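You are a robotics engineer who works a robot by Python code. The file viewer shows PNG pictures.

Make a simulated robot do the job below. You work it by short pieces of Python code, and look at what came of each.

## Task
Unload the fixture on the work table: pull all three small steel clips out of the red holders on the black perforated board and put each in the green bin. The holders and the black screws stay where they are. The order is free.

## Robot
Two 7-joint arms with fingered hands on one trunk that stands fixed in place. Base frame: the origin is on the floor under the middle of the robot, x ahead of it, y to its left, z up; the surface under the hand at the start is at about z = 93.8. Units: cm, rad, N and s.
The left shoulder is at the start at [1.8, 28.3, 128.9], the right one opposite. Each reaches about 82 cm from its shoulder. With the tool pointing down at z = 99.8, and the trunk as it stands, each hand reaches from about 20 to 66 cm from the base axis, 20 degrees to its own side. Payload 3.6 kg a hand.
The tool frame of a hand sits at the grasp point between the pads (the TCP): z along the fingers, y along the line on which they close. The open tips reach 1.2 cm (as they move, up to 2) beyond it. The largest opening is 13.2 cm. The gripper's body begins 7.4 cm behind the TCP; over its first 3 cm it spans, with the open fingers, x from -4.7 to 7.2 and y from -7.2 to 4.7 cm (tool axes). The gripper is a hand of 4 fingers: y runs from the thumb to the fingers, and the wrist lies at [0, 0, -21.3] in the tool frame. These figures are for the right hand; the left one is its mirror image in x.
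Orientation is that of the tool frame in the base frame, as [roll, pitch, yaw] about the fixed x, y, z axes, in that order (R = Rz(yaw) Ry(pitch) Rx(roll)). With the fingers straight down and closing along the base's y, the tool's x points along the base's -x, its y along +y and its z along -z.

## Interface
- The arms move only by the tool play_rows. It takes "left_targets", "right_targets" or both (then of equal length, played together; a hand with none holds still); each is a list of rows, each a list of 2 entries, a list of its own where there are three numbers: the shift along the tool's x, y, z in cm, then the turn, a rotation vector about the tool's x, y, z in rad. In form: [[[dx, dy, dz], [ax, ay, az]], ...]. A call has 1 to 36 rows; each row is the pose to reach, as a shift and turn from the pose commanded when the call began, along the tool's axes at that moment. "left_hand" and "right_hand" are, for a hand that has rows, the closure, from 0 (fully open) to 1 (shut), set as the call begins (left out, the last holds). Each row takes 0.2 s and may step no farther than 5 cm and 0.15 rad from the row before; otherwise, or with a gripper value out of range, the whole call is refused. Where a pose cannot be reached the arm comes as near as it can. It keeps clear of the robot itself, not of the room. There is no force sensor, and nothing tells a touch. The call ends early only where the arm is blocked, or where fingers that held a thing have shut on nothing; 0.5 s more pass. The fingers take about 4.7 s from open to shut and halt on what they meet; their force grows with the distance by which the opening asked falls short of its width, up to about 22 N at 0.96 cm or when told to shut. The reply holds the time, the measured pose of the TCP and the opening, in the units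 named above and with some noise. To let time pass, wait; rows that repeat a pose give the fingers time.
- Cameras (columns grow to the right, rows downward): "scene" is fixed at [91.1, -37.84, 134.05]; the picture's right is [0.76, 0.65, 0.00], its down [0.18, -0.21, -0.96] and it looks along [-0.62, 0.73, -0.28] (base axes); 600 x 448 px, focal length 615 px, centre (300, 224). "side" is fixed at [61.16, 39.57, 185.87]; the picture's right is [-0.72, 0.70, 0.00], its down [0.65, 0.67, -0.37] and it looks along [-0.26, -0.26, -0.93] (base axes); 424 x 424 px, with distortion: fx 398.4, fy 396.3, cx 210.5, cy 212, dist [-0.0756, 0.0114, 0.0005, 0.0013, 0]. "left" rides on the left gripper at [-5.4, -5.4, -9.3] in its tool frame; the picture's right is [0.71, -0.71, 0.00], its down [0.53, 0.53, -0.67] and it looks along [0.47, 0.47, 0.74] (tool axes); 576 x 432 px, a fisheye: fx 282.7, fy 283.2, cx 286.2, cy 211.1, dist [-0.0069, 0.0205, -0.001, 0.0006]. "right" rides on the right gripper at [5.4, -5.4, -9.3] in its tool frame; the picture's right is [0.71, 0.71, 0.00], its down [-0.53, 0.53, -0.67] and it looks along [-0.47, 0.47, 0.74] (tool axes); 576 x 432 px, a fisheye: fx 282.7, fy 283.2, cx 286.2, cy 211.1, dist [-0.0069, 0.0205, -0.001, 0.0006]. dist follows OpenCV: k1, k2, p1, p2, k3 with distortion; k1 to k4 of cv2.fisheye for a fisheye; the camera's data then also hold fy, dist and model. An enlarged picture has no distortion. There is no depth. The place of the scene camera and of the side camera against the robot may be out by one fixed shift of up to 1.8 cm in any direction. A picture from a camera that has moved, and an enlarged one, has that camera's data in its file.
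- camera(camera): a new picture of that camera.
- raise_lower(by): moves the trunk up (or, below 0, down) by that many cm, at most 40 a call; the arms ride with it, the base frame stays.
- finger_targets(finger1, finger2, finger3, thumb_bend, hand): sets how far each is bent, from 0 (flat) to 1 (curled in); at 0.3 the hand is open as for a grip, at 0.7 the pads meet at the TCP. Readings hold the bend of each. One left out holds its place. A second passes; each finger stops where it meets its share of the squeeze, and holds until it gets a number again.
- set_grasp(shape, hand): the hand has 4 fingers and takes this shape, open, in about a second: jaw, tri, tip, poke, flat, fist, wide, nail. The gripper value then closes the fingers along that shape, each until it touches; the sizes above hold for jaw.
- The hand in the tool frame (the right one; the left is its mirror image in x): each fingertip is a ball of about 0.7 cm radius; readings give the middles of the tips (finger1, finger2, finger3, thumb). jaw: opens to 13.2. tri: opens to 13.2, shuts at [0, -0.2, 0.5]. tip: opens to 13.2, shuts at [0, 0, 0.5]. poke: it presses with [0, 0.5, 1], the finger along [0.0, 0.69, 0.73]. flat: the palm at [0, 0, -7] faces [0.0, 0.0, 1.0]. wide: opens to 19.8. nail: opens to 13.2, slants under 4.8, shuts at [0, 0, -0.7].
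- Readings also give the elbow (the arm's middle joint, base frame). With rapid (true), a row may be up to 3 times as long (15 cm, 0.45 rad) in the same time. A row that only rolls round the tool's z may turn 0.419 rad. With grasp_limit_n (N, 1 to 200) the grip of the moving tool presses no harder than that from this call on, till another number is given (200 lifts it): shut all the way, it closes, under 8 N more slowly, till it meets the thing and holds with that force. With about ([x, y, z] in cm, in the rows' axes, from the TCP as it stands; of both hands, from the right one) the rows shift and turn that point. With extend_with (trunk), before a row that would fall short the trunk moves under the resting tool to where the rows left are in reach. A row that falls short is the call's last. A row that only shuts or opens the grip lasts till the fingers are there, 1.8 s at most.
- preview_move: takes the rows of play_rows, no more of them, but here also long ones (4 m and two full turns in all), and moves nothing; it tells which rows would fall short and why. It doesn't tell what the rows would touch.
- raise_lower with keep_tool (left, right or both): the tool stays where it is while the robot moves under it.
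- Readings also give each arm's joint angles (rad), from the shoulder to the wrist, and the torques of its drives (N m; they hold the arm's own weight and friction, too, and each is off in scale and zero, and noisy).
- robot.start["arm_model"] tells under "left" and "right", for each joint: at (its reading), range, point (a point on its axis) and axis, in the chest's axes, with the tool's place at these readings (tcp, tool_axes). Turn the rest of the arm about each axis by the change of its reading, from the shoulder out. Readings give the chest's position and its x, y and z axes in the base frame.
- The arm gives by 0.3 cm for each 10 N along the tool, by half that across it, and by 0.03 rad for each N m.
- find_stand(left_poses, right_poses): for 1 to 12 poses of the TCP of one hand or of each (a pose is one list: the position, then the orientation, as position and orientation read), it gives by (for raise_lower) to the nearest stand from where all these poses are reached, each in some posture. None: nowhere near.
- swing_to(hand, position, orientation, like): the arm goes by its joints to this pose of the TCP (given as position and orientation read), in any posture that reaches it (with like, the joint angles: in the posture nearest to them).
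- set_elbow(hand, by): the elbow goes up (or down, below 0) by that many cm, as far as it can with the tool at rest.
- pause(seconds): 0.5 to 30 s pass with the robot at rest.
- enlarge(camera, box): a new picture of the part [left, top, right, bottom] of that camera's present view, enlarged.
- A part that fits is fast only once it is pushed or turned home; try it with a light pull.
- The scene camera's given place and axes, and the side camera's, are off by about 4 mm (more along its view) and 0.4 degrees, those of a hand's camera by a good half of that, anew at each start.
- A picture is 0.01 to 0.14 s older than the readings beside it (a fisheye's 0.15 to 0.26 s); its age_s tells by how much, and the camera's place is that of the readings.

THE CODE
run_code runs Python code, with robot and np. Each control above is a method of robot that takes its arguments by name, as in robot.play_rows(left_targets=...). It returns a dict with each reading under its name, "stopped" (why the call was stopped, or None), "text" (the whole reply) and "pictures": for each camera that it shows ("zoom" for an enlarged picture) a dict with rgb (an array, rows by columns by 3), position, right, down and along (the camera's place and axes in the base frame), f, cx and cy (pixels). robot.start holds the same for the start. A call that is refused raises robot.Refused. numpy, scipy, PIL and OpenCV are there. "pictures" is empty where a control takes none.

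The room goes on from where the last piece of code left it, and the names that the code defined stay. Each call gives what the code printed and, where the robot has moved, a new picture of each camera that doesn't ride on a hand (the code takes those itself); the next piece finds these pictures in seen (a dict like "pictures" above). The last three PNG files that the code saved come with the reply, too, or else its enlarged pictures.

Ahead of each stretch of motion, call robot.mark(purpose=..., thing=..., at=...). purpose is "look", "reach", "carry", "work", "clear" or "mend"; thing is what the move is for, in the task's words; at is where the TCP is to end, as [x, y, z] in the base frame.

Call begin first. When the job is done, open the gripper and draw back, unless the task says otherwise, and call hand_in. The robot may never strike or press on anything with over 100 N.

Request:
begin()

```text
The code runs in /workdir/runs/start0.
t: 0.0
left_position: [29.1, 30.23, 132.27]
left_orientation: [-3.14, 0.0, -3.141]
left_finger_gap: 13.21
left_shape: jaw
left_bend: [0.3, 0.3, 0.3, 0.3]
left_fingertips: [[-7.35, 0.09, 0.51], [0.02, 7.3, 0.49], [7.33, 0.01, 0.5], [-0.06, -7.23, 0.53]]
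left_joint angles: [-0.138, 2.396, 0.665, 2.019, -0.658, 1.531, -0.829]
left_joint torques: [5.34, 4.98, 3.29, -4.03, -0.04, -0.07, -0.03]
left_elbow: [6.49, 48.2, 152.73]
right_position: [41.48, 5.96, 127.86]
right_orientation: [3.141, 0.001, -3.141]
right_finger_gap: 13.19
right_shape: jaw
right_bend: [0.3, 0.3, 0.3, 0.3]
right_fingertips: [[7.25, 0.08, 0.45], [-0.06, 7.19, 0.46], [-7.16, 0.01, 0.4], [-0.03, -7.31, 0.56]]
right_joint angles: [1.859, 0.234, -0.995, 1.169, 1.714, -1.892, -0.195]
right_joint torques: [13.35, 4.93, 4.85, 0.01, 0.0, -0.06, 0.12]
right_elbow: [33.47, -20.4, 139.61]
trunk travel left (down, up): [-56.5, 11.1]
chest position: [0.2, -0.05, 128.84]
chest axes: [[1.0, 0.0, -0.0038], [0.0, 1.0, 0.0], [0.0038, 0.0, 1.0]]
at 0 s; pictures: scene, side
```

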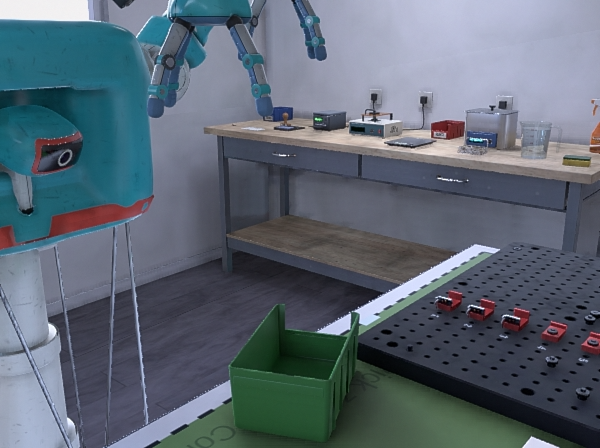

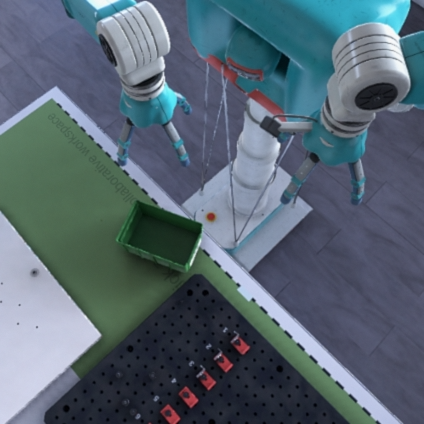

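```python
from PIL import Image
import json
print({k:(v if k not in('pictures',) else list(v)) for k,v in robot.start.items() if k!='text'})
def save(p,name):
    Image.fromarray(np.asarray(p['rgb']).astype(np.uint8)).save(name)
def info(p): return {k:v for k,v in p.items() if k!='rgb'}
z1=robot.enlarge(camera='scene',box=[420,270,600,400])['pictures']['zoom'];save(z1,'z1.png');print(info(z1),z1['rgb'].shape)
z2=robot.enlarge(camera='side',box=[140,310,270,424])['pictures']['zoom'];save(z2,'z2.png');print(info(z2))
z3=robot.enlarge(camera='scene',box=[430,275,535,350])['pictures']['zoom'];save(z3,'z3.png');print(info(z3))
```

```text
{'stopped': None, 't': 0.0, 'left_position': [29.1, 30.23, 132.27], 'left_orientation': [-3.14, 0.0, -3.141], 'left_finger_gap': 13.21, 'left_shape': 'jaw', 'left_bend': [0.3, 0.3, 0.3, 0.3], 'left_fingertips': [[-7.35, 0.09, 0.51], [0.02, 7.3, 0.49], [7.33, 0.01, 0.5], [-0.06, -7.23, 0.53]], 'left_joint angles': [-0.138, 2.396, 0.665, 2.019, -0.658, 1.531, -0.829], 'left_joint torques': [5.34, 4.98, 3.29, -4.03, -0.04, -0.07, -0.03], 'left_elbow': [6.49, 48.2, 152.73], 'right_position': [41.48, 5.96, 127.86], 'right_orientation': [3.141, 0.001, -3.141], 'right_finger_gap': 13.19, 'right_shape': 'jaw', 'right_bend': [0.3, 0.3, 0.3, 0.3], 'right_fingertips': [[7.25, 0.08, 0.45], [-0.06, 7.19, 0.46], [-7.16, 0.01, 0.4], [-0.03, -7.31, 0.56]], 'right_joint angles': [1.859, 0.234, -0.995, 1.169, 1.714, -1.892, -0.195], 'right_joint torques': [13.35, 4.93, 4.85, 0.01, 0.0, -0.06, 0.12], 'right_elbow': [33.47, -20.4, 139.61], 'trunk travel left (down, up)': [-56.5, 11.1], 'chest position': [0.2, -0.05, 128.84], 'chest axes': [[1.0, 0.0, -0.0038], [0.0, 1.0, 0.0], [0.0038, 0.0, 1.0]], 'pictures': ['scene', 'right', 'left', 'side'], 'arm_model': {'left':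 {'at': [-0.1384, 2.39581, 0.66532, 2.02004, -0.65799, 1.52996, -0.8299], 'range': [[-1.15192, 2.96706], [-0.40143, 2.56563], [-2.56563, 2.56563], [0.03491, 2.51327], [-2.86234, 2.86234], [-2.00713, 2.00713], [-3.00197, 3.00197]], 'point': [[1.91, 21.45, 0.15], [1.63, 28.25, 0.17], [2.27, 34.61, 7.0], [6.26, 48.24, 23.85], [14.32, 43.28, 25.82], [28.78, 30.1, 25.1], [28.81, 30.09, 19.6]], 'axis': [[0.0002, -0.9553, -0.2956], [0.9905, 0.0408, -0.1311], [-0.0687, -0.6799, -0.7301], [0.5178, 0.6012, -0.6086], [-0.7383, 0.6735, 0.0372], [0.674, 0.7387, 0.0031], [-0.0048, 0.0001, 1.0]], 'slides': [False, False, False, False, False, False, False], 'tcp': [28.88, 30.09, 3.81], 'tool_axes': [[-1.0, -0.0013, -0.0048], [-0.0013, 1.0, -0.0001], [0.0048, -0.0001, -1.0]]}, 'right': {'at': [1.85825, 0.2344, -0.99484, 1.16972, 1.71409, -1.89176, -0.19495], 'range': [[-1.15192, 2.96706], [-0.40143, 2.56563], [-2.56563, 2.56563], [0.03491, 2.51327], [-2.86234, 2.86234], [-2.00713, 2.00713], [-3.00197, 3.00197]], 'point': [[1.91, -21.46, 0.15], [3.83, -27.51, 2.62], [12.79, -26.14, 4.97], [33.08, -20.17, 11.15], [37.57, -12.28, 14.47], [41.14, 5.95, 20.66], [41.17, 5.95, 15.16]], 'axis': [[-0.0002, -0.9554, 0.2955], [0.2841, -0.2834, -0.916], [0.9567, 0.1463, 0.2515], [-0.2041, -0.2786, 0.9385], [0.1827, 0.931, 0.3161], [0.9811, -0.1937, 0.0036], [0.0037, 0.0, -1.0]], 'slides': [False, False, False, False, False, False, False], 'tcp': [41.22, 5.95, -0.63], 'tool_axes': [[-1.0, 0.0, -0.0037], [0.0, 1.0, 0.0], [0.0037, 0.0, -1.0]]}}}
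{'position': array([ 91.1 , -37.84, 134.05]), 'right': array([0.7612, 0.6485, 0.    ]), 'down': array([ 0.1804, -0.2117, -0.9606]), 'along': array([-0.623 ,  0.7312, -0.2781]), 'f': 2051.4, 'cx': -400.0, 'cy': -146.0, 'age_s': 0.043} (448, 600, 3)
{'position': array([ 61.16,  39.57, 185.87]), 'right': array([-0.7169,  0.6972,  0.    ]), 'down': array([ 0.6488,  0.6671, -0.3662]), 'along': array([-0.2553, -0.2625, -0.9306]), 'f': 1269.1, 'cx': 230.5, 'cy': -293.4, 'age_s': 0.033}
{'position': array([ 91.1 , -37.84, 134.05]), 'right': array([0.7612, 0.6485, 0.    ]), 'down': array([ 0.1804, -0.2117, -0.9606]), 'along': array([-0.623 ,  0.7312, -0.2781]), 'f': 3516.8, 'cx': -742.9, 'cy': -281.7, 'age_s': 0.043}
at 0 s; pictures: z1.png, z2.png, z3.png
```

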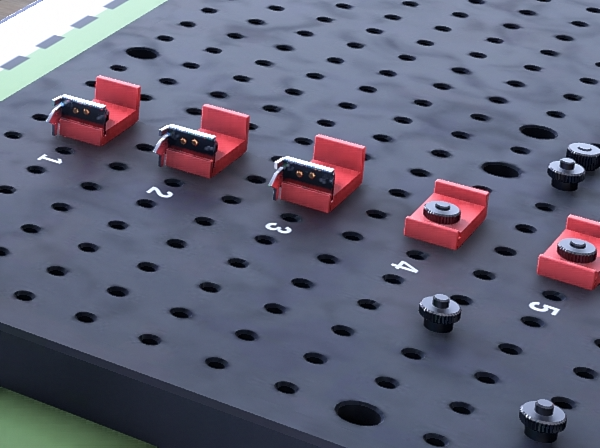

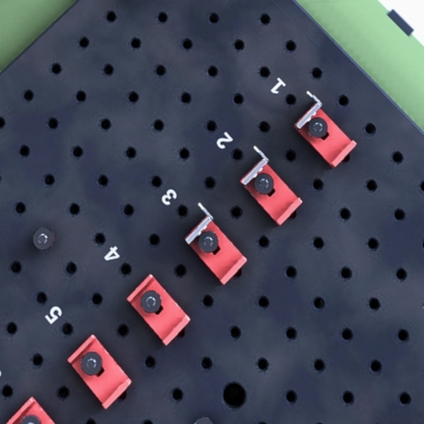

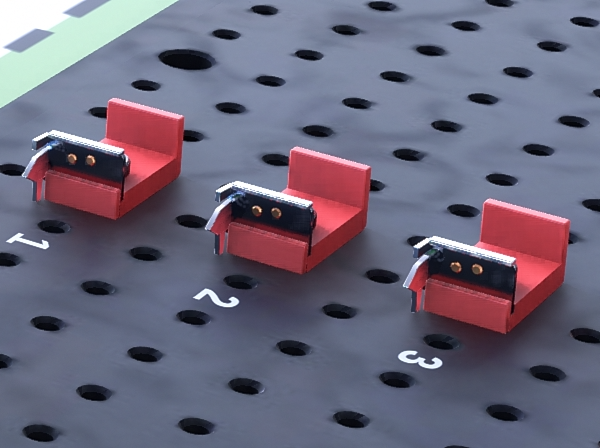

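```python
z4=robot.enlarge(camera='scene',box=[492,301,536,338])['pictures']['zoom'];save(z4,'z4.png');print(info(z4))
z5=robot.enlarge(camera='side',box=[188,322,258,392])['pictures']['zoom'];
Image.fromarray(z5['rgb']).resize((1060,1060),Image.BICUBIC).save('z5.png');print(info(z5))
l=robot.start['pictures']['left'];r=robot.start['pictures']['right']
Image.fromarray(np.hstack([l['rgb'],r['rgb']])).save('h.png');print(info(l),info(r))
```

```text
{'position': array([ 91.1 , -37.84, 134.05]), 'right': array([0.7612, 0.6485, 0.    ]), 'down': array([ 0.1804, -0.2117, -0.9606]), 'along': array([-0.623 ,  0.7312, -0.2781]), 'f': 7451.8, 'cx': -2291.1, 'cy': -932.3, 'age_s': 0.043}
{'position': array([ 61.16,  39.57, 185.87]), 'right': array([-0.7169,  0.6972,  0.    ]), 'down': array([ 0.6488,  0.6671, -0.3662]), 'along': array([-0.2553, -0.2625, -0.9306]), 'f': 2325.0, 'cx': 138.4, 'cy': -648.8, 'age_s': 0.033}
{'position': array([ 34.53,  24.83, 141.66]), 'right': array([-0.7059, -0.7083, -0.0024]), 'down': array([-0.5281,  0.5242,  0.6681]), 'along': array([-0.472 ,  0.4729, -0.7441]), 'f': 282.7, 'cx': 286.2, 'cy': 211.1, 'fy': 283.2, 'dist': array([-0.0069,  0.0205, -0.001 ,  0.0006]), 'model': 'fisheye', 'age_s': 0.183} {'position': array([ 36.11,   0.45, 137.05]), 'right': array([-7.073e-01,  7.069e-01,  1.000e-04]), 'down': array([0.5255, 0.5257, 0.669 ]), 'along': array([ 0.4728,  0.4733, -0.7433]), 'f': 282.7, 'cx': 286.2, 'cy': 211.1, 'fy': 283.2, 'dist': array([-0.0069,  0.0205, -0.001 ,  0.0006]), 'model': 'fisheye', 'age_s': 0.233}
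at 0 s; pictures: z4.png, z5.png, h.png
```

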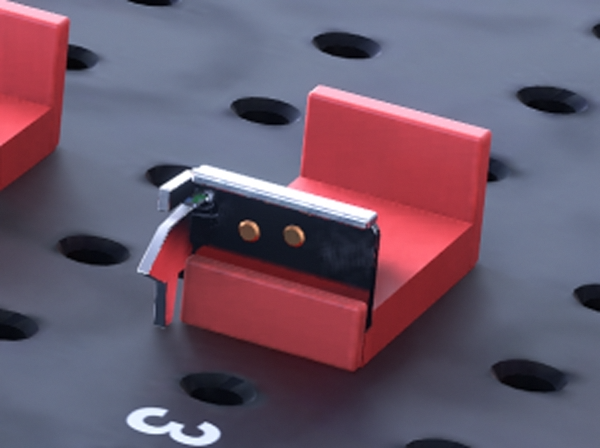

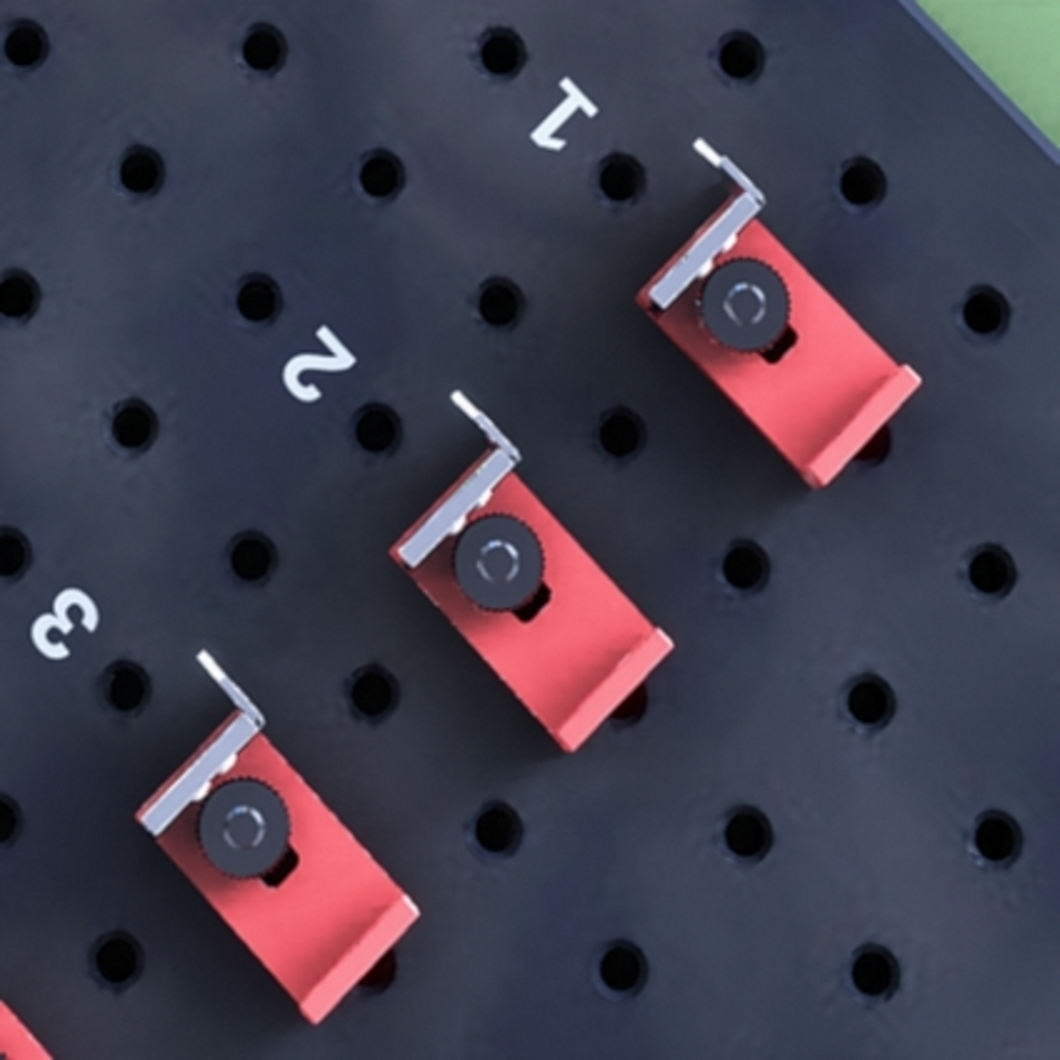

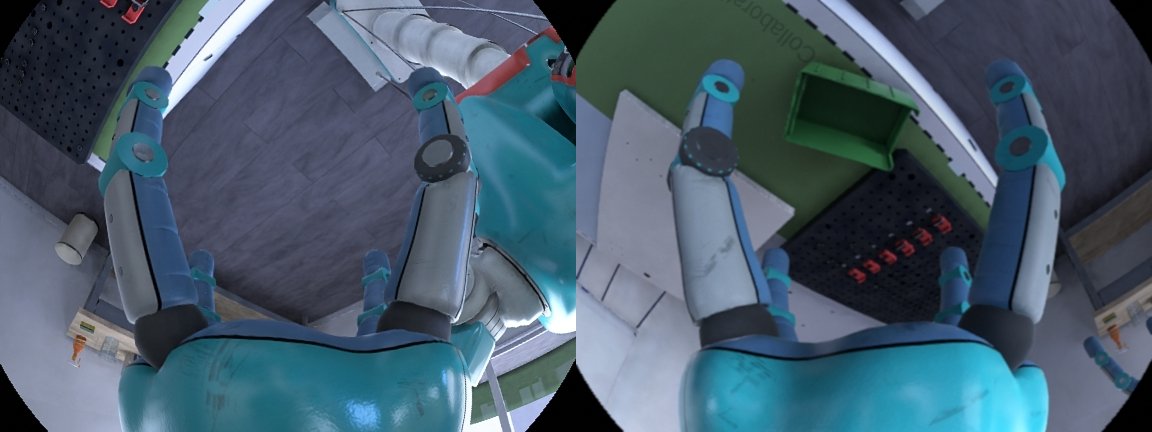

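```python
r1=robot.enlarge(camera='right',box=[305,200,385,265])['pictures']['zoom'];print(info(r1),r1['rgb'].shape)
def big(p,name,s=2):
    im=Image.fromarray(p['rgb']); im.resize((int(im.width*s),int(im.height*s)),Image.BICUBIC).save(name)
big(r1,'r1.png')
l1=robot.enlarge(camera='left',box=[80,0,160,50])['pictures']['zoom'];print(info(l1));big(l1,'l1.png')
```

```text
{'position': array([ 36.11,   0.45, 137.05]), 'right': array([-7.073e-01,  7.069e-01,  1.000e-04]), 'down': array([0.5255, 0.5257, 0.669 ]), 'along': array([ 0.4728,  0.4733, -0.7433]), 'f': 1903.5, 'cx': -127.4, 'cy': 135.1, 'age_s': 0.233} (576, 576, 3)
{'position': array([ 34.53,  24.83, 141.66]), 'right': array([-0.7059, -0.7083, -0.0024]), 'down': array([-0.5281,  0.5242,  0.6681]), 'along': array([-0.472 ,  0.4729, -0.7441]), 'f': 937.7, 'cx': 1085.4, 'cy': 1167.1, 'age_s': 0.183}
at 0 s; pictures: r1.png, l1.png
```

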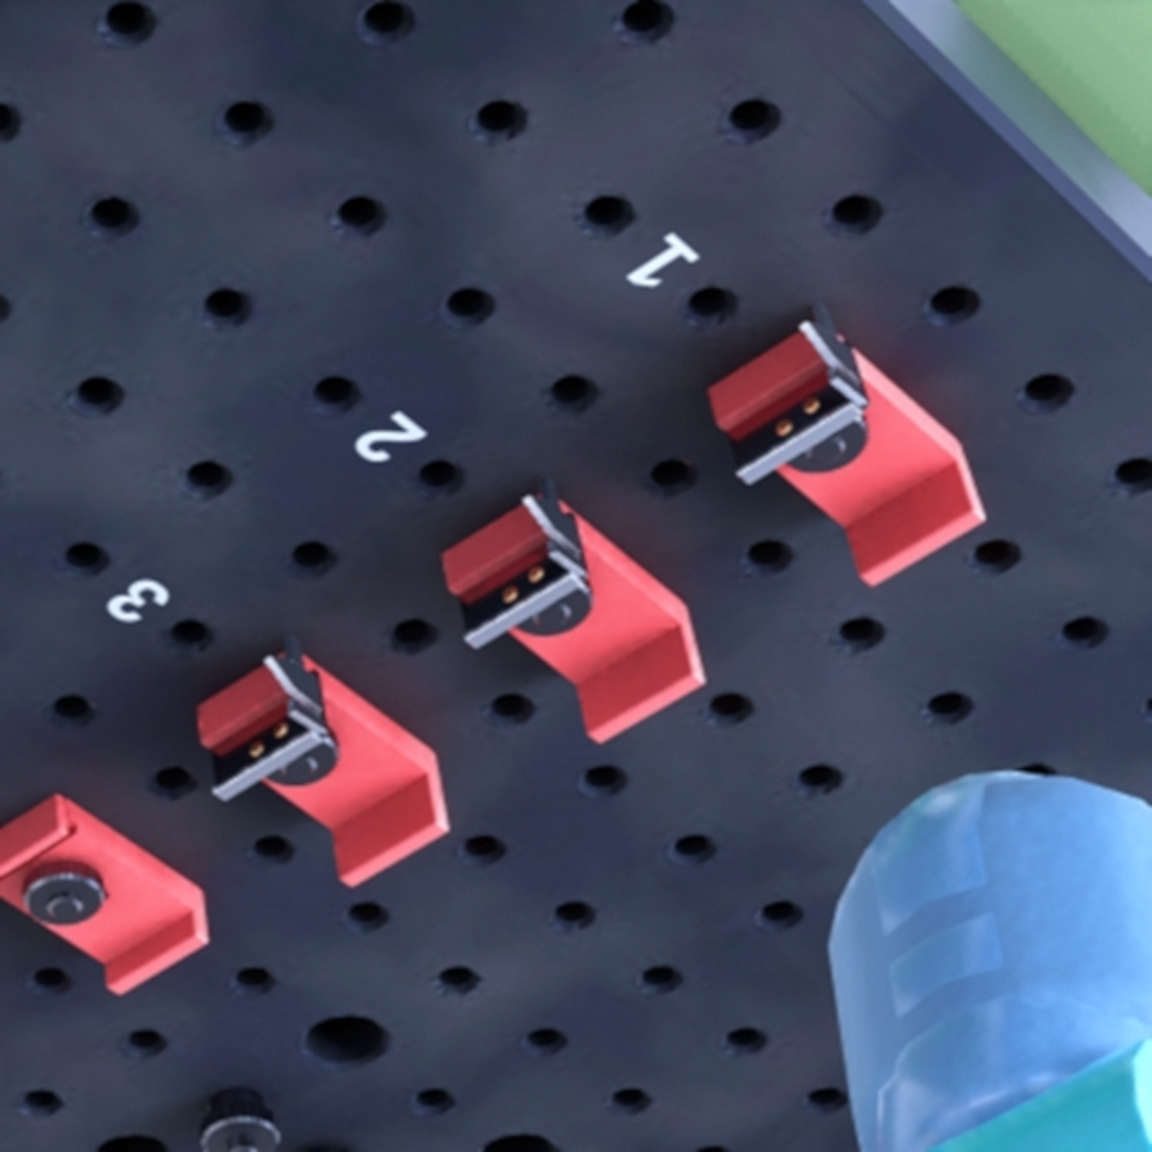

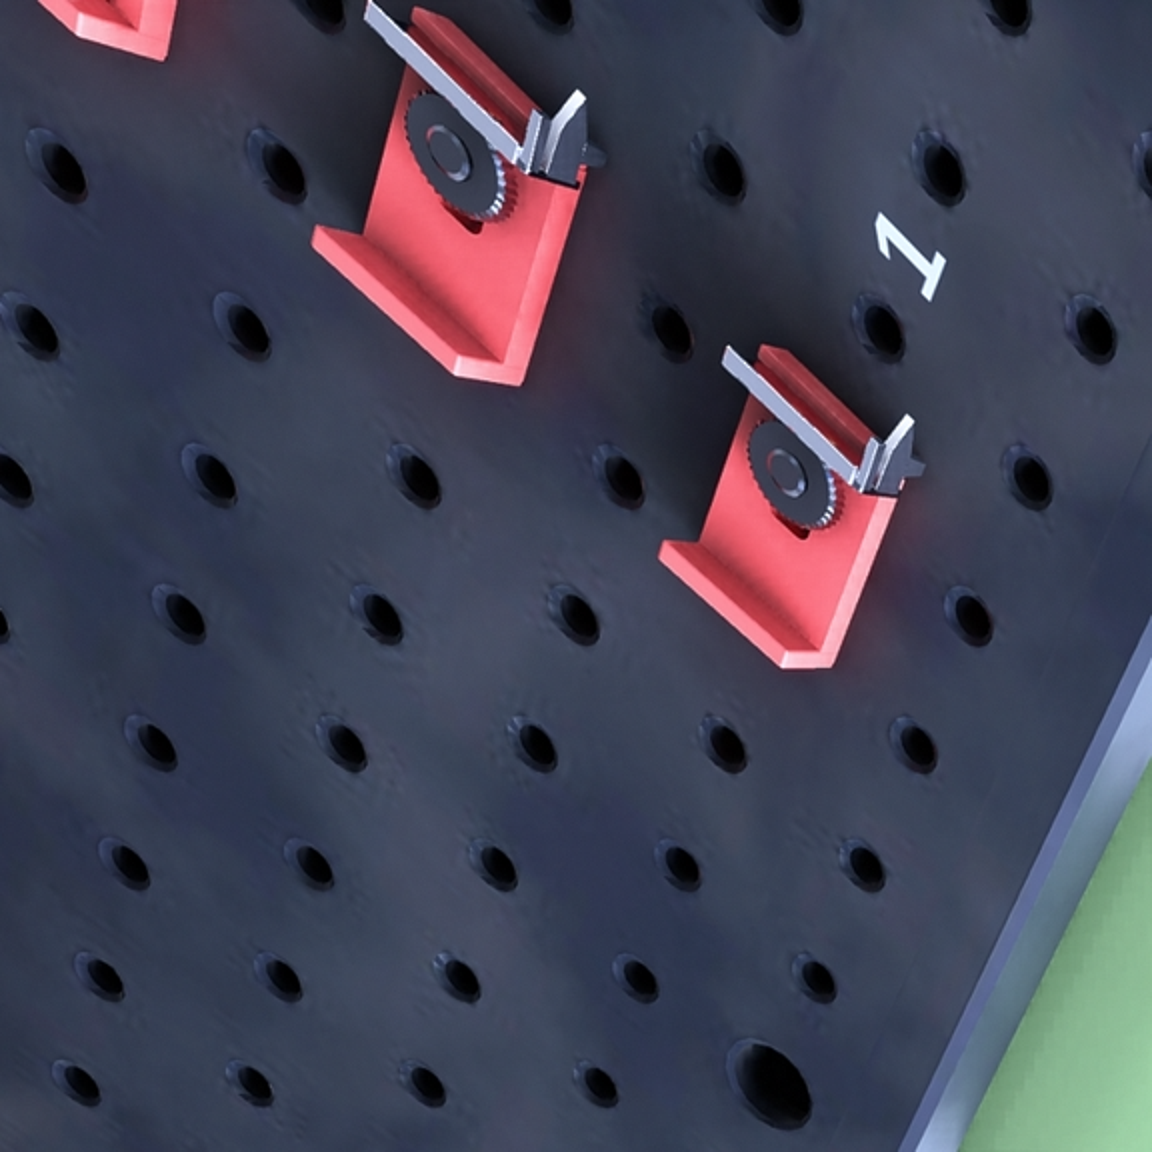

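```python
def ray(p,uv,s=1):
    u=(uv[0]+0.5)/s-0.5;v=(uv[1]+0.5)/s-0.5
    d=p['right']*(u-p['cx'])/p['f']+p['down']*(v-p['cy'])/p.get('fy',p['f'])+p['along']
    return np.array(p['position'],float),d/np.linalg.norm(d)
def tri(rs):
    A=np.zeros((3,3));b=np.zeros(3)
    for o,d in rs:
        M=np.eye(3)-np.outer(d,d);A+=M;b+=M@o
    x=np.linalg.solve(A,b)
    return x,[round(float(np.linalg.norm((np.eye(3)-np.outer(d,d))@(x-o))),2) for o,d in rs]
def proj(p,X,s=1):
    d=np.array(X)-p['position'];z=d@p['along']
    return np.array([(p['cx']+p['f']*(d@p['right'])/z+.5)*s-.5,(p['cy']+p.get('fy',p['f'])*(d@p['down'])/z+.5)*s-.5])
def onz(p,uv,z,s=1):
    o,d=ray(p,uv,s);return o+d*(z-o[2])/d[2]
np.set_printoptions(precision=2,suppress=True)
F={
'c1+':[(743,478),(726,355),(657,301),(122,151)],
'c1-':[(860,412),(858,482),(753,200),(52,133)],
'c2+':[(470,641),(370,10),(406,560),(310,203)],
'c2-':[(582,580),(518,158),(507,456),(232,184)],
'c3+':[(218,794),None,(150,828),(514,260)],
'c3-':[(327,738),None,(250,720),(432,240)],
'h1+':[(872,586),(659,556),(820,487),(184,115)],
'h1-':[(985,518),(783,668),(921,378),(113,98)],
'h2+':[(600,742),(312,243),(571,752),(372,166)],
'h2-':[(705,682),(454,376),(675,643),(295,147)],
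'h3+':[(351,886),None,(317,1023),(569,220)],
'h3-':[(449,829),None,(421,911),(488,198)],
's1':[(828,447),(784,472),(745,302),None],
's2':[(553,610),(447,152),(497,562),None],
'hole':[(710,303),(878,327),(621,179),(53,227)],
}
cams=[(r1,2),(l1,2),(z5,2.5),(z3,1)]
for k,v in F.items():
    rs=[None if uv is None else ray(c,uv,s) for (c,s),uv in zip(cams,v)]
    out=[k]
    for idx in [(0,1),(2,3),(0,1,2,3)]:
        q=[rs[i] for i in idx if rs[i] is not None]
        out.append(tri(q) if len(q)>1 else None)
    print(out)
```

```text
['c1+', (array([53.87, 39.1 , 97.27]), [0.03, 0.03]), (array([54.47, 39.12, 98.8 ]), [0.16, 0.16]), (array([54.02, 39.1 , 97.98]), [0.55, 0.48, 0.55, 0.75])]
['c1-', (array([51.79, 39.09, 97.35]), [0.07, 0.07]), (array([52.51, 39.11, 98.75]), [0.16, 0.16]), (array([52.01, 39.11, 97.95]), [0.49, 0.52, 0.56, 0.73])]
['c2+', (array([58.89, 39.06, 97.29]), [0.04, 0.04]), (array([59.47, 39.1 , 98.83]), [0.14, 0.14]), (array([59.04, 39.09, 97.95]), [0.55, 0.51, 0.54, 0.79])]
['c2-', (array([56.83, 39.1 , 97.38]), [0.02, 0.02]), (array([57.46, 39.11, 98.75]), [0.17, 0.17]), (array([57.02, 39.13, 97.94]), [0.51, 0.47, 0.56, 0.71])]
['c3+', None, (array([64.47, 39.14, 98.82]), [0.1, 0.1]), (array([64.23, 39.14, 98.13]), [0.75, 0.36, 0.61])]
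['c3-', None, (array([62.51, 39.1 , 98.76]), [0.11, 0.11]), (array([62.21, 39.18, 98.09]), [0.72, 0.42, 0.56])]
['h1+', (array([53.88, 42.51, 97.19]), [0.02, 0.02]), (array([54.56, 42.46, 98.74]), [0.2, 0.2]), (array([54.07, 42.49, 97.86]), [0.56, 0.49, 0.61, 0.77])]
['h1-', (array([51.89, 42.56, 97.09]), [0.02, 0.02]), (array([52.51, 42.46, 98.67]), [0.17, 0.17]), (array([52.04, 42.48, 97.84]), [0.56, 0.45, 0.54, 0.75])]
['h2+', (array([58.96, 42.48, 97.22]), [0.01, 0.01]), (array([59.58, 42.49, 98.72]), [0.14, 0.14]), (array([59.15, 42.52, 97.83]), [0.56, 0.5, 0.54, 0.8])]
['h2-', (array([57.  , 42.59, 97.12]), [0.01, 0.01]), (array([57.53, 42.5 , 98.66]), [0.14, 0.14]), (array([57.12, 42.53, 97.82]), [0.54, 0.45, 0.51, 0.75])]
['h3+', None, (array([64.52, 42.51, 98.7 ]), [0.11, 0.11]), (array([64.28, 42.55, 98.  ]), [0.74, 0.37, 0.6])]
['h3-', None, (array([62.52, 42.49, 98.7 ]), [0.11, 0.11]), (array([62.26, 42.54, 98.  ]), [0.75, 0.37, 0.61])]
['s1', (array([52.91, 40.07, 96.66]), [0.01, 0.01]), None, (array([53.22, 40.23, 96.26]), [0.25, 0.12, 0.33])]
['s2', (array([57.97, 40.06, 96.64]), [0.01, 0.01]), None, (array([58.34, 40.24, 96.21]), [0.26, 0.12, 0.33])]
['hole', (array([52.94, 37.53, 95.41]), [0.0, 0.0]), (array([53.5 , 37.55, 96.97]), [0.16, 0.16]), (array([53.06, 37.5 , 96.18]), [0.57, 0.42, 0.53, 0.72])]
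at 0 s; pictures: none, as the robot has not moved
```

```python
b1=robot.enlarge(camera='scene',box=[210,290,400,448])['pictures']['zoom'];big(b1,'b1.png',1.5)
b2=robot.enlarge(camera='side',box=[105,185,215,285])['pictures']['zoom'];big(b2,'b2.png',2)
f1=robot.enlarge(camera='scene',box=[130,0,340,130])['pictures']['zoom'];big(f1,'f1.png',2)
for yaw in (np.pi,np.pi/2,-np.pi/2):
  for pts in ([[52.9,39.1,97.7]],[[57.9,39.1,97.7]],[[62.9,39.1,97.7]],[[62.9,39.1,97.7],[62.9,39.1,104],[45,18,108]]):
    try:
        r=robot.find_stand(left_poses=[p+[np.pi,0,yaw] for p in pts]);print(round(yaw,2),pts,r['text'])
    except Exception as e: print(e)
```

```text
3.14 [[52.9, 39.1, 97.7]] by: -10.0
3.14 [[57.9, 39.1, 97.7]] by: -10.0
3.14 [[62.9, 39.1, 97.7]] by: None
3.14 [[62.9, 39.1, 97.7], [62.9, 39.1, 104], [45, 18, 108]] by: None
1.57 [[52.9, 39.1, 97.7]] by: -10.0
1.57 [[57.9, 39.1, 97.7]] by: -10.0
1.57 [[62.9, 39.1, 97.7]] by: None
1.57 [[62.9, 39.1, 97.7], [62.9, 39.1, 104], [45, 18, 108]] by: None
-1.57 [[52.9, 39.1, 97.7]] by: -10.0
-1.57 [[57.9, 39.1, 97.7]] by: -10.0
-1.57 [[62.9, 39.1, 97.7]] by: None
-1.57 [[62.9, 39.1, 97.7], [62.9, 39.1, 104], [45, 18, 108]] by: None
at 0 s; pictures: scene, side, b1.png, b2.png, f1.png
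```

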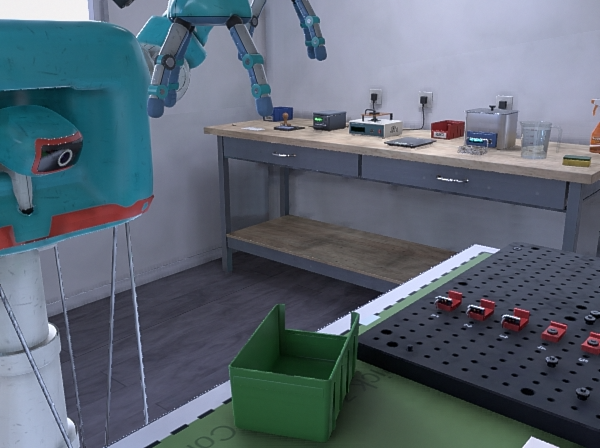

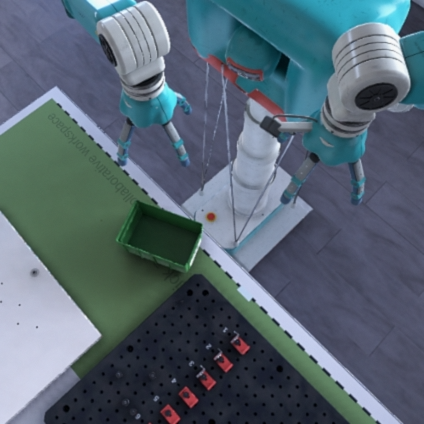

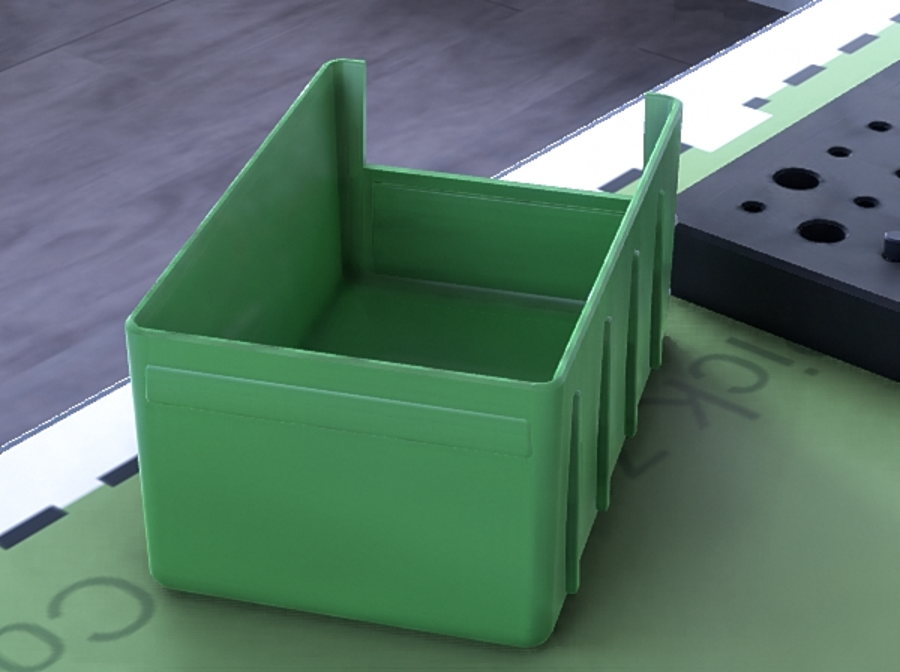

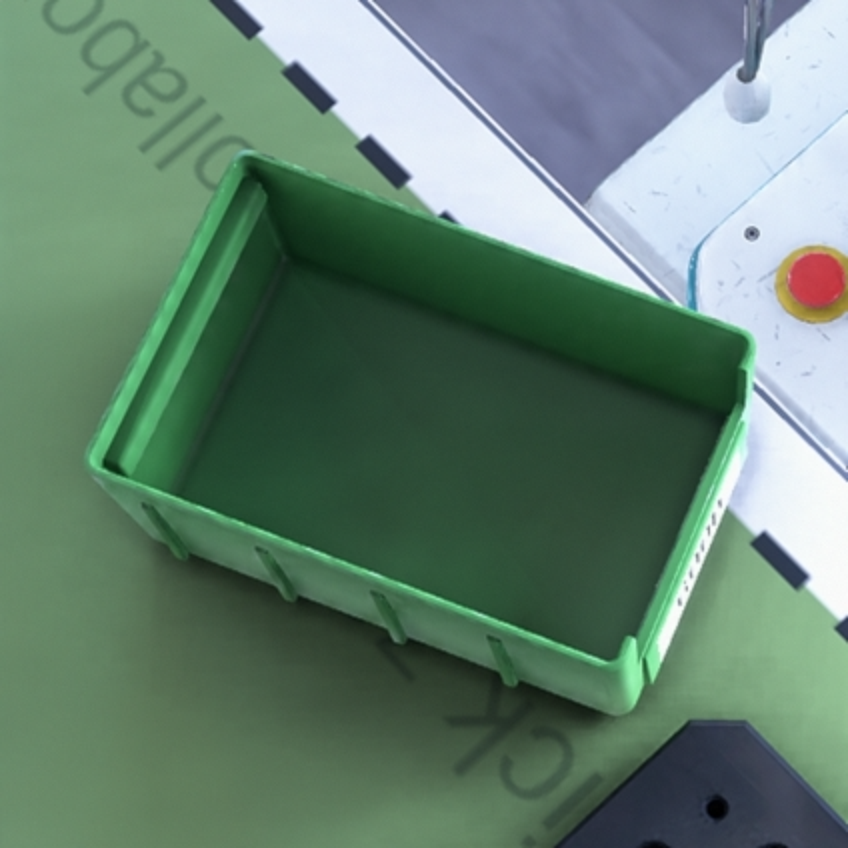

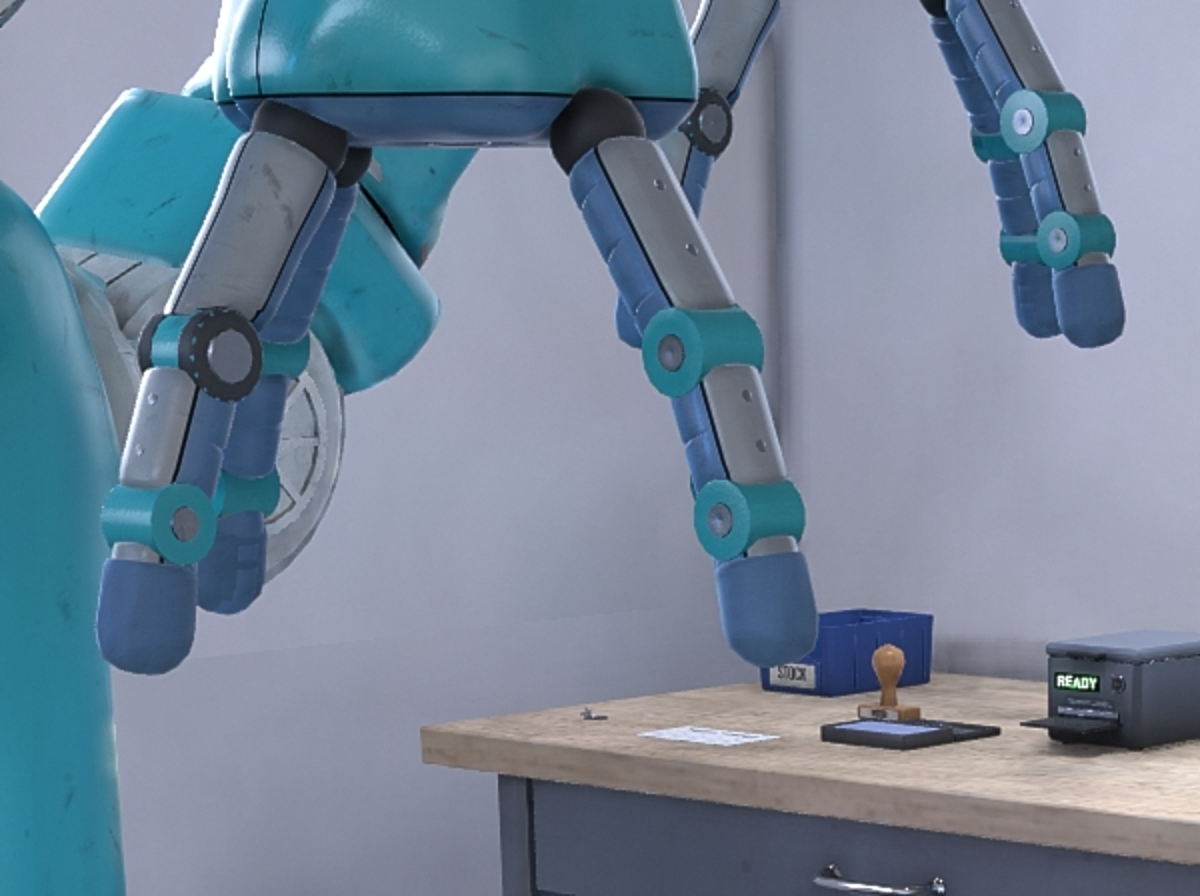

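```python
from scipy.spatial.transform import Rotation as Rot
from scipy.optimize import least_squares
SH=np.array([0.6,0,1.5])
for n,a,b in [('A',(130,324),(243,153)),('B',(558,384),(90,463)),('C',(680,100),(628,672)),('D',(330,62),(753,337))]:
    x,e=tri([ray(b1,a,1.5),ray(b2,b,2)]);print(n,x-SH,e)
AM=robot.start['arm_model']['left']
def fk(q,full=False):
    T=np.eye(4);pts=[]
    for i in range(7):
        a=np.array(AM['axis'][i]);a=a/np.linalg.norm(a);p=np.array(AM['point'][i])
        pts.append(T[:3,:3]@p+T[:3,3])
        R=Rot.from_rotvec(a*(q[i]-AM['at'][i])).as_matrix()
        M=np.eye(4);M[:3,:3]=R;M[:3,3]=p-R@p;T=T@M
    P=T[:3,:3]@np.array(AM['tcp'])+T[:3,3];R=T[:3,:3]@np.array(AM['tool_axes']).T
    return (P,R,pts) if full else (P,R)
pt=np.array(AM['point'])
print(np.linalg.norm(pt[3]-pt[1]),np.linalg.norm(pt[5]-pt[3]))
for q4 in (0.04,0.2,0.3,0.4,0.5,0.6,0.8,1.0):
    q=list(AM['at']);q[3]=q4;P,R,pts=fk(q,True);print(q4,np.linalg.norm(pts[5]-pts[1]))
# clip shape, scene frame
def onplane(p,uv,ax,val,s=1):
    o,d=ray(p,uv,s);return o+d*(val-o[ax])/d[ax]
ref=onplane(z4,(376,212),1,39.2);print('top +x back',ref)
for n,uv,y in [('top+x front',(372,218),38.97),('flange bottom',(372,226),38.97),('top -x back',(203,166),39.2),('plate edge top',(379,230),39.05),('plate edge bottom',(368,328),39.0),('stud1',(248,231),38.9),('stud2',(293,236),38.9)]:
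    print(n,onplane(z4,uv,1,y)-ref)
for n,uv in [('holder front bottom',(358,371)),('holder front top',(361,308)),('lip back',(367,303)),('base top at wall',(472,222)),('wall top inner',(484,136)),('wall top outer',(491,129)),('wall bottom',(480,259)),('base top front',(376,300))]:
    print(n,onplane(z4,uv,0,ref[0])-ref)
for n,uv in [('wing tip',(139,268)),('wing knee',(163,222)),('wing root',(190,198)),('foot',(155,323)),('foot top',(155,280)),('tab front top',(160,187)),('tab front bot',(160,208)),('tab back',(188,168))]:
    print(n,onplane(z4,uv,0,ref[0]-2.15)-ref)
big(z4,'z4b.png',2)
z6=robot.enlarge(camera='side',box=[226,328,254,356])['pictures']['zoom'];big(z6,'z6.png',2)
r2=robot.enlarge(camera='right',box=[352,210,380,238])['pictures']['zoom'];big(r2,'r2.png',1.5)
```

```text
A [ 47.5    1.56 100.19] [0.21, 0.21]
B [ 57.14   6.08 100.25] [0.04, 0.04]
C [ 50.06  21.33 100.15] [0.17, 0.17]
D [ 40.54  16.5  100.23] [0.25, 0.25]
31.333359219847466 28.944299956986352
0.04 60.09872790425432
0.2 60.277410728782
0.3 60.19356824490329
0.4 59.95951100429884
0.5 59.57582682877989
0.6 59.043479415872454
0.8 57.53851452467666
1.0 55.4597353609272
top +x back [64.38 39.2  98.82]
top+x front [ 0.04 -0.23  0.02]
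flange bottom [ 0.05 -0.23 -0.07]
top -x back [-1.98  0.   -0.03]
plate edge top [ 0.11 -0.15 -0.13]
plate edge bottom [ 0.12 -0.2  -1.3 ]
stud1 [-1.29 -0.3  -0.51]
stud2 [-0.78 -0.3  -0.42]
holder front bottom [ 0.   -0.02 -1.93]
holder front top [ 0.   -0.15 -1.11]
lip back [ 0.    0.03 -1.12]
base top at wall [ 0.    3.16 -1.24]
wall top inner [ 0.    3.24 -0.2 ]
wall top outer [ 0.    3.45 -0.18]
wall bottom [ 0.    3.58 -1.85]
base top front [ 0.    0.3  -1.18]
wing tip [-2.15 -1.16 -0.92]
wing knee [-2.15 -0.58 -0.56]
wing root [-2.15  0.16 -0.53]
foot [-2.15 -0.52 -1.83]
foot top [-2.15 -0.65 -1.25]
tab front top [-2.15 -0.77 -0.07]
tab front bot [-2.15 -0.71 -0.35]
tab back [-2.15  0.01 -0.11]
at 0 s; pictures: z4b.png, z6.png, r2.png
```

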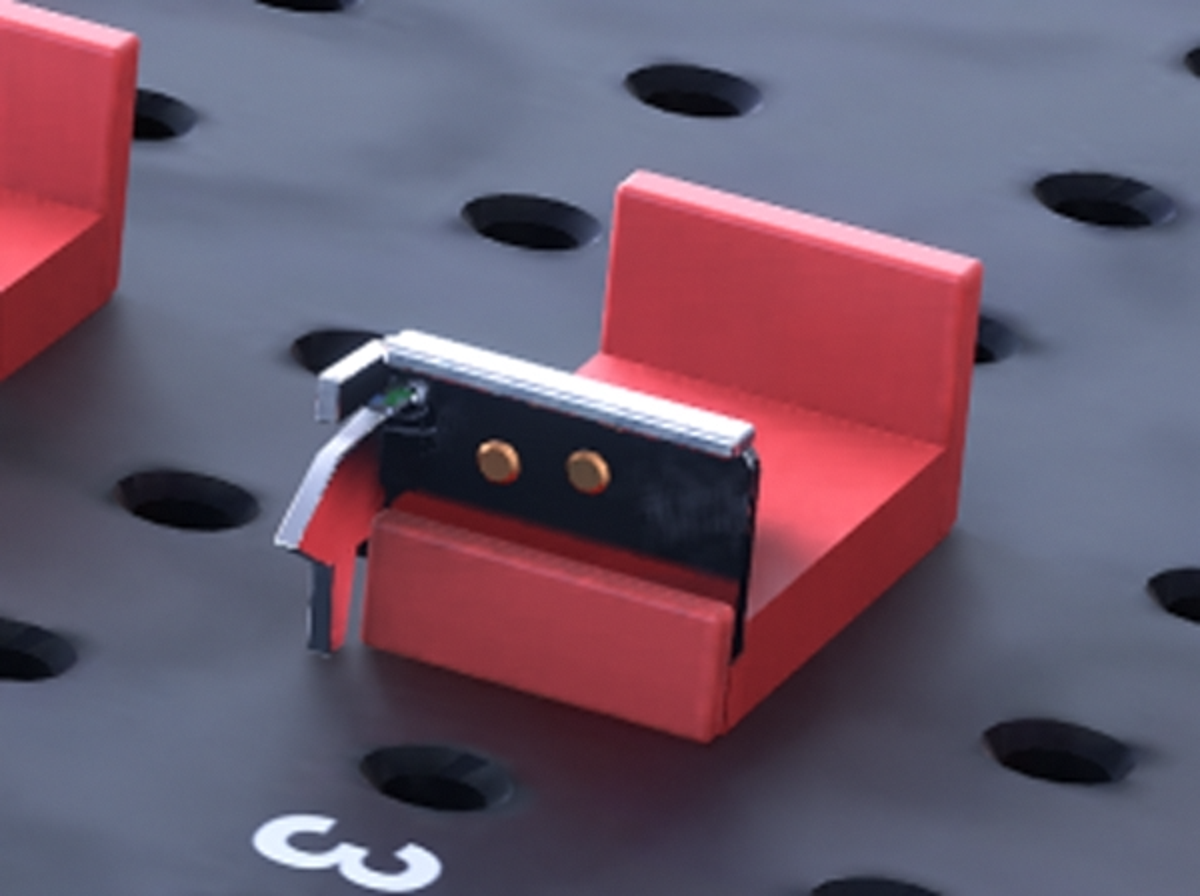

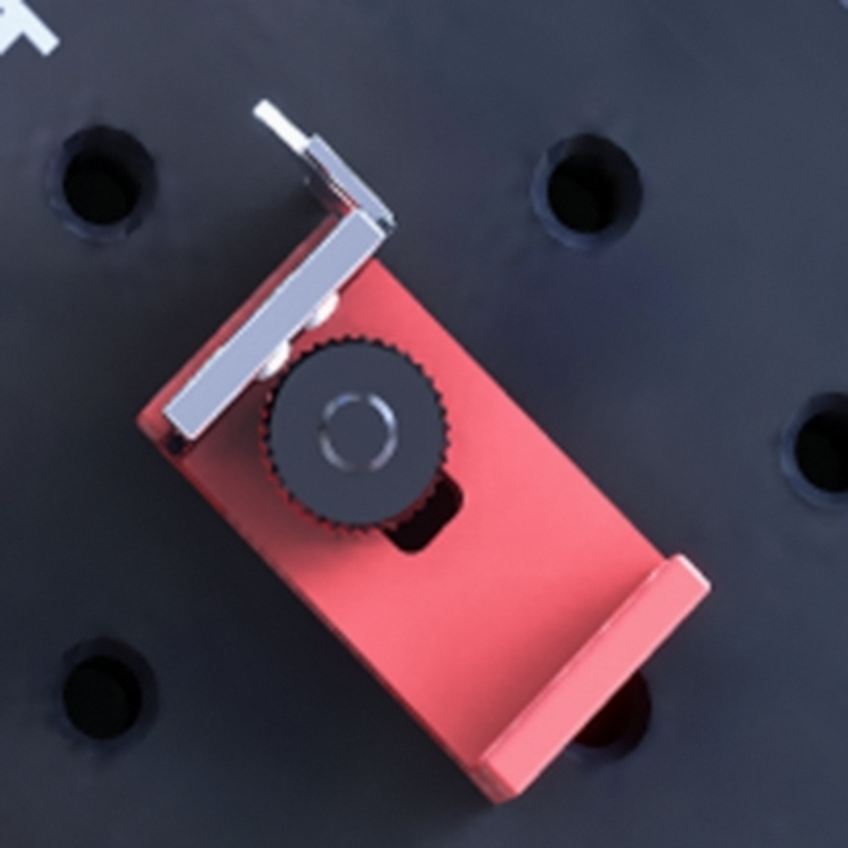

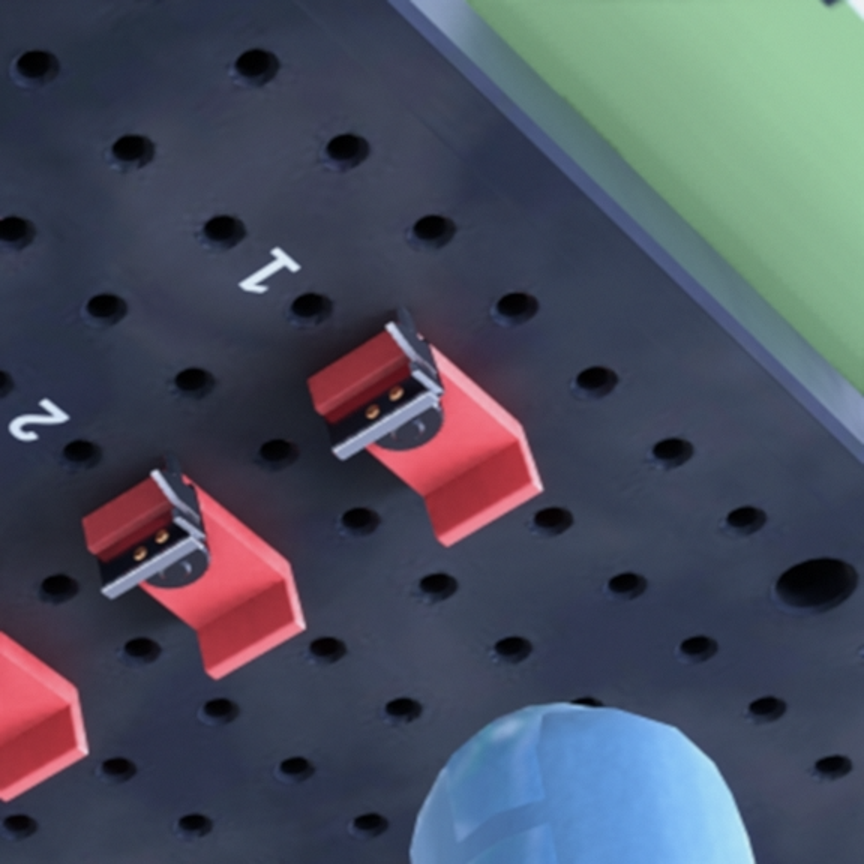

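```python
def Rtool(yaw=-np.pi/2,lean=0.):
    return Rot.from_rotvec([0,-np.radians(lean),0]).as_matrix()@Rot.from_euler('xyz',[np.pi,0,yaw]).as_matrix()
def eul(R): return [float(a) for a in Rot.from_matrix(R).as_euler('xyz')]
print(Rtool(lean=10))
for lean in (3,5,7,9,12):
    r=robot.find_stand(left_poses=[[62.7,39.1,z]+eul(Rtool(lean=lean)) for z in (97.6,102)]);print(lean,r['text'])
BC=np.array([48.8,11.4])
r=robot.find_stand(left_poses=[[62.7,39.1,97.6]+eul(Rtool(lean=9)),[57.8,39.1,97.6]+eul(Rtool(lean=3)),[52.8,39.1,97.6]+eul(Rtool()),[48.8,11.4,97.5]+eul(Rtool(yaw=np.radians(-150))),[48.8,11.4,105]+eul(Rtool(yaw=np.radians(-150)))]);print(r['text'])
# table height / board thickness
x,e=tri([ray(b1,(678,224),1.5),ray(b2,(690,721),2)]);print('board corner',x-SH,e)
print('bottom',onplane(b1,(671,294),1,x[1],1.5)-SH)
print('bin foot',onplane(b1,(540,646),1,6.3,1.5)-SH)
```

```text
[[ 0.   -0.98  0.17]
 [-1.   -0.   -0.  ]
 [ 0.   -0.17 -0.98]]
3 by: None
5 by: None
7 by: None
9 by: None
12 by: None
by: None
board corner [49.17 22.66 95.3 ] [0.14, 0.14]
bottom [48.82 22.66 92.83]
bin foot [56.49  6.3  92.65]
at 0 s; pictures: scene, side
```

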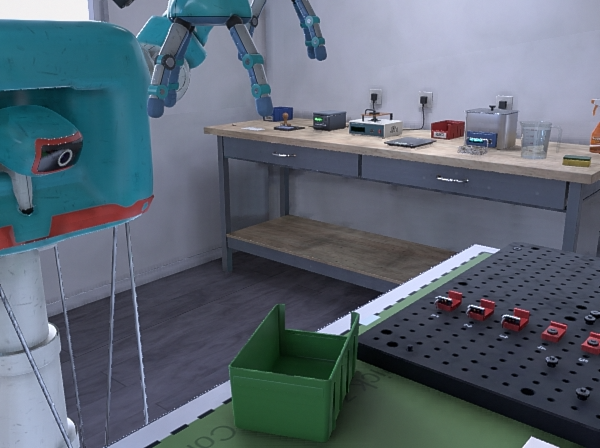

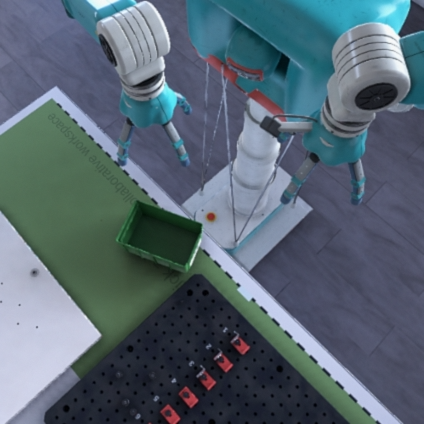

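```python
for yaw in (-np.pi/2,np.pi):
  for lean in (5,9,12,15,18,22,30):
    o=[]
    for z in (97.6,100,102):
        r=robot.find_stand(left_poses=[[62.7,39.1,z]+eul(Rtool(yaw,lean=lean))]);o.append(r['by'])
    print(round(yaw,2),lean,o)
for x in (57.8,58.5,59,60,61,62):
    print(x,robot.find_stand(left_poses=[[x,39.1,97.6]+eul(Rtool())])['by'])
print(robot.find_stand(left_poses=[[48.8,11.4,97.5]+eul(Rtool(yaw=np.radians(-150)))])['by'])
```

```text
-1.57 5 [None, None, None]
-1.57 9 [None, None, None]
-1.57 12 [-10.0, -10.0, None]
-1.57 15 [-10.0, -10.0, -10.0]
-1.57 18 [-10.0, -10.0, -10.0]
-1.57 22 [-10.0, -10.0, -10.0]
-1.57 30 [-10.0, -10.0, -10.0]
3.14 5 [None, None, None]
3.14 9 [None, None, None]
3.14 12 [-10.0, -10.0, None]
3.14 15 [-10.0, -10.0, -10.0]
3.14 18 [-10.0, -10.0, -10.0]
3.14 22 [-10.0, -10.0, -10.0]
3.14 30 [-10.0, -10.0, -10.0]
57.8 -10.0
58.5 None
59 None
60 None
61 None
62 None
-10.0
at 0 s; pictures: scene, side
```

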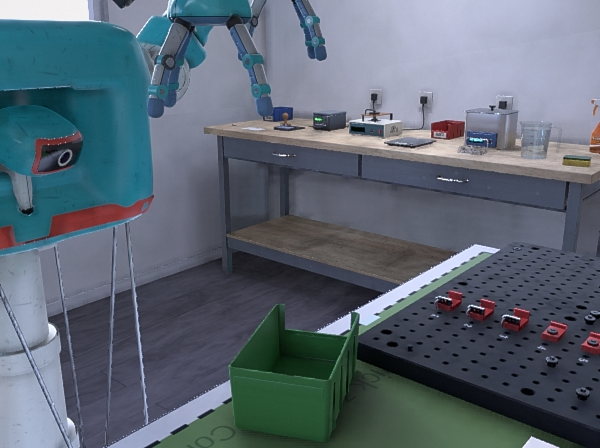

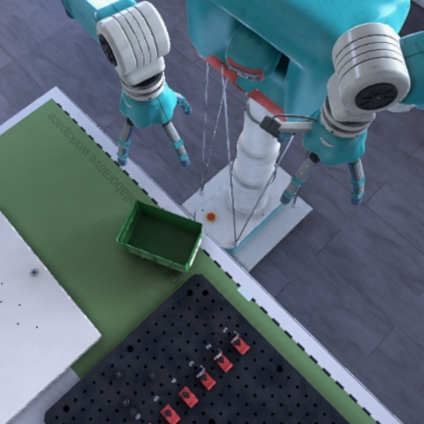

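```python
from scipy.spatial.transform import Slerp
S=robot.start
CMD={h:[np.array(S[h+'_position'],float),Rot.from_euler('xyz',S[h+'_orientation']).as_matrix()] for h in ('left','right')}
def rows(h,poses):
    p0,R0=CMD[h]
    return [[[float(a) for a in R0.T@(np.array(p)-p0)],[float(a) for a in Rot.from_matrix(R0.T@R).as_rotvec()]] for p,R in poses]
poses=[([50,39.1,105],Rtool())]+[([x,39.1,97.6],Rtool()) for x in (52.8,55,56,57,58,59,60,61,62)]
r=robot.preview_move(left_targets=rows('left',poses));print(r['text'])
poses=[([50,39.1,105],Rtool())]+[([62.7,39.1,97.6],Rtool(lean=l)) for l in (20,18,16,14,12,10,8,6,4)]
r=robot.preview_move(left_targets=rows('left',poses));print(r['text'])
```

```text
left hand would fall short: row 1, 2, 3, 4, 5, 6, 7, 8, 9, 10 (row 1: joint 1, 2 at its end (1 is at the shoulder); short by 7.5 cm and 0.314 rad; another posture of the arm reaches the last pose; with extend_with the robot looks for a place from which the rows are in reach)
left fingertips at the last pose, as now bent (base frame): [[62.0, 46.3, 97.3], [54.7, 39.0, 97.3], [62.0, 31.7, 97.3], [69.3, 39.0, 97.3]]
left hand would fall short: row 1, 2, 3, 4, 5, 6, 7, 8, 9, 10 (row 1: joint 1, 2 at its end (1 is at the shoulder); short by 7.5 cm and 0.314 rad; another posture of the arm reaches the last pose; with extend_with the robot looks for a place from which the rows are in reach)
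left fingertips at the last pose, as now bent (base frame): [[62.7, 46.3, 97.3], [55.4, 39.0, 96.8], [62.7, 31.7, 97.3], [70.0, 39.0, 97.8]]
at 0 s; pictures: scene, side
```

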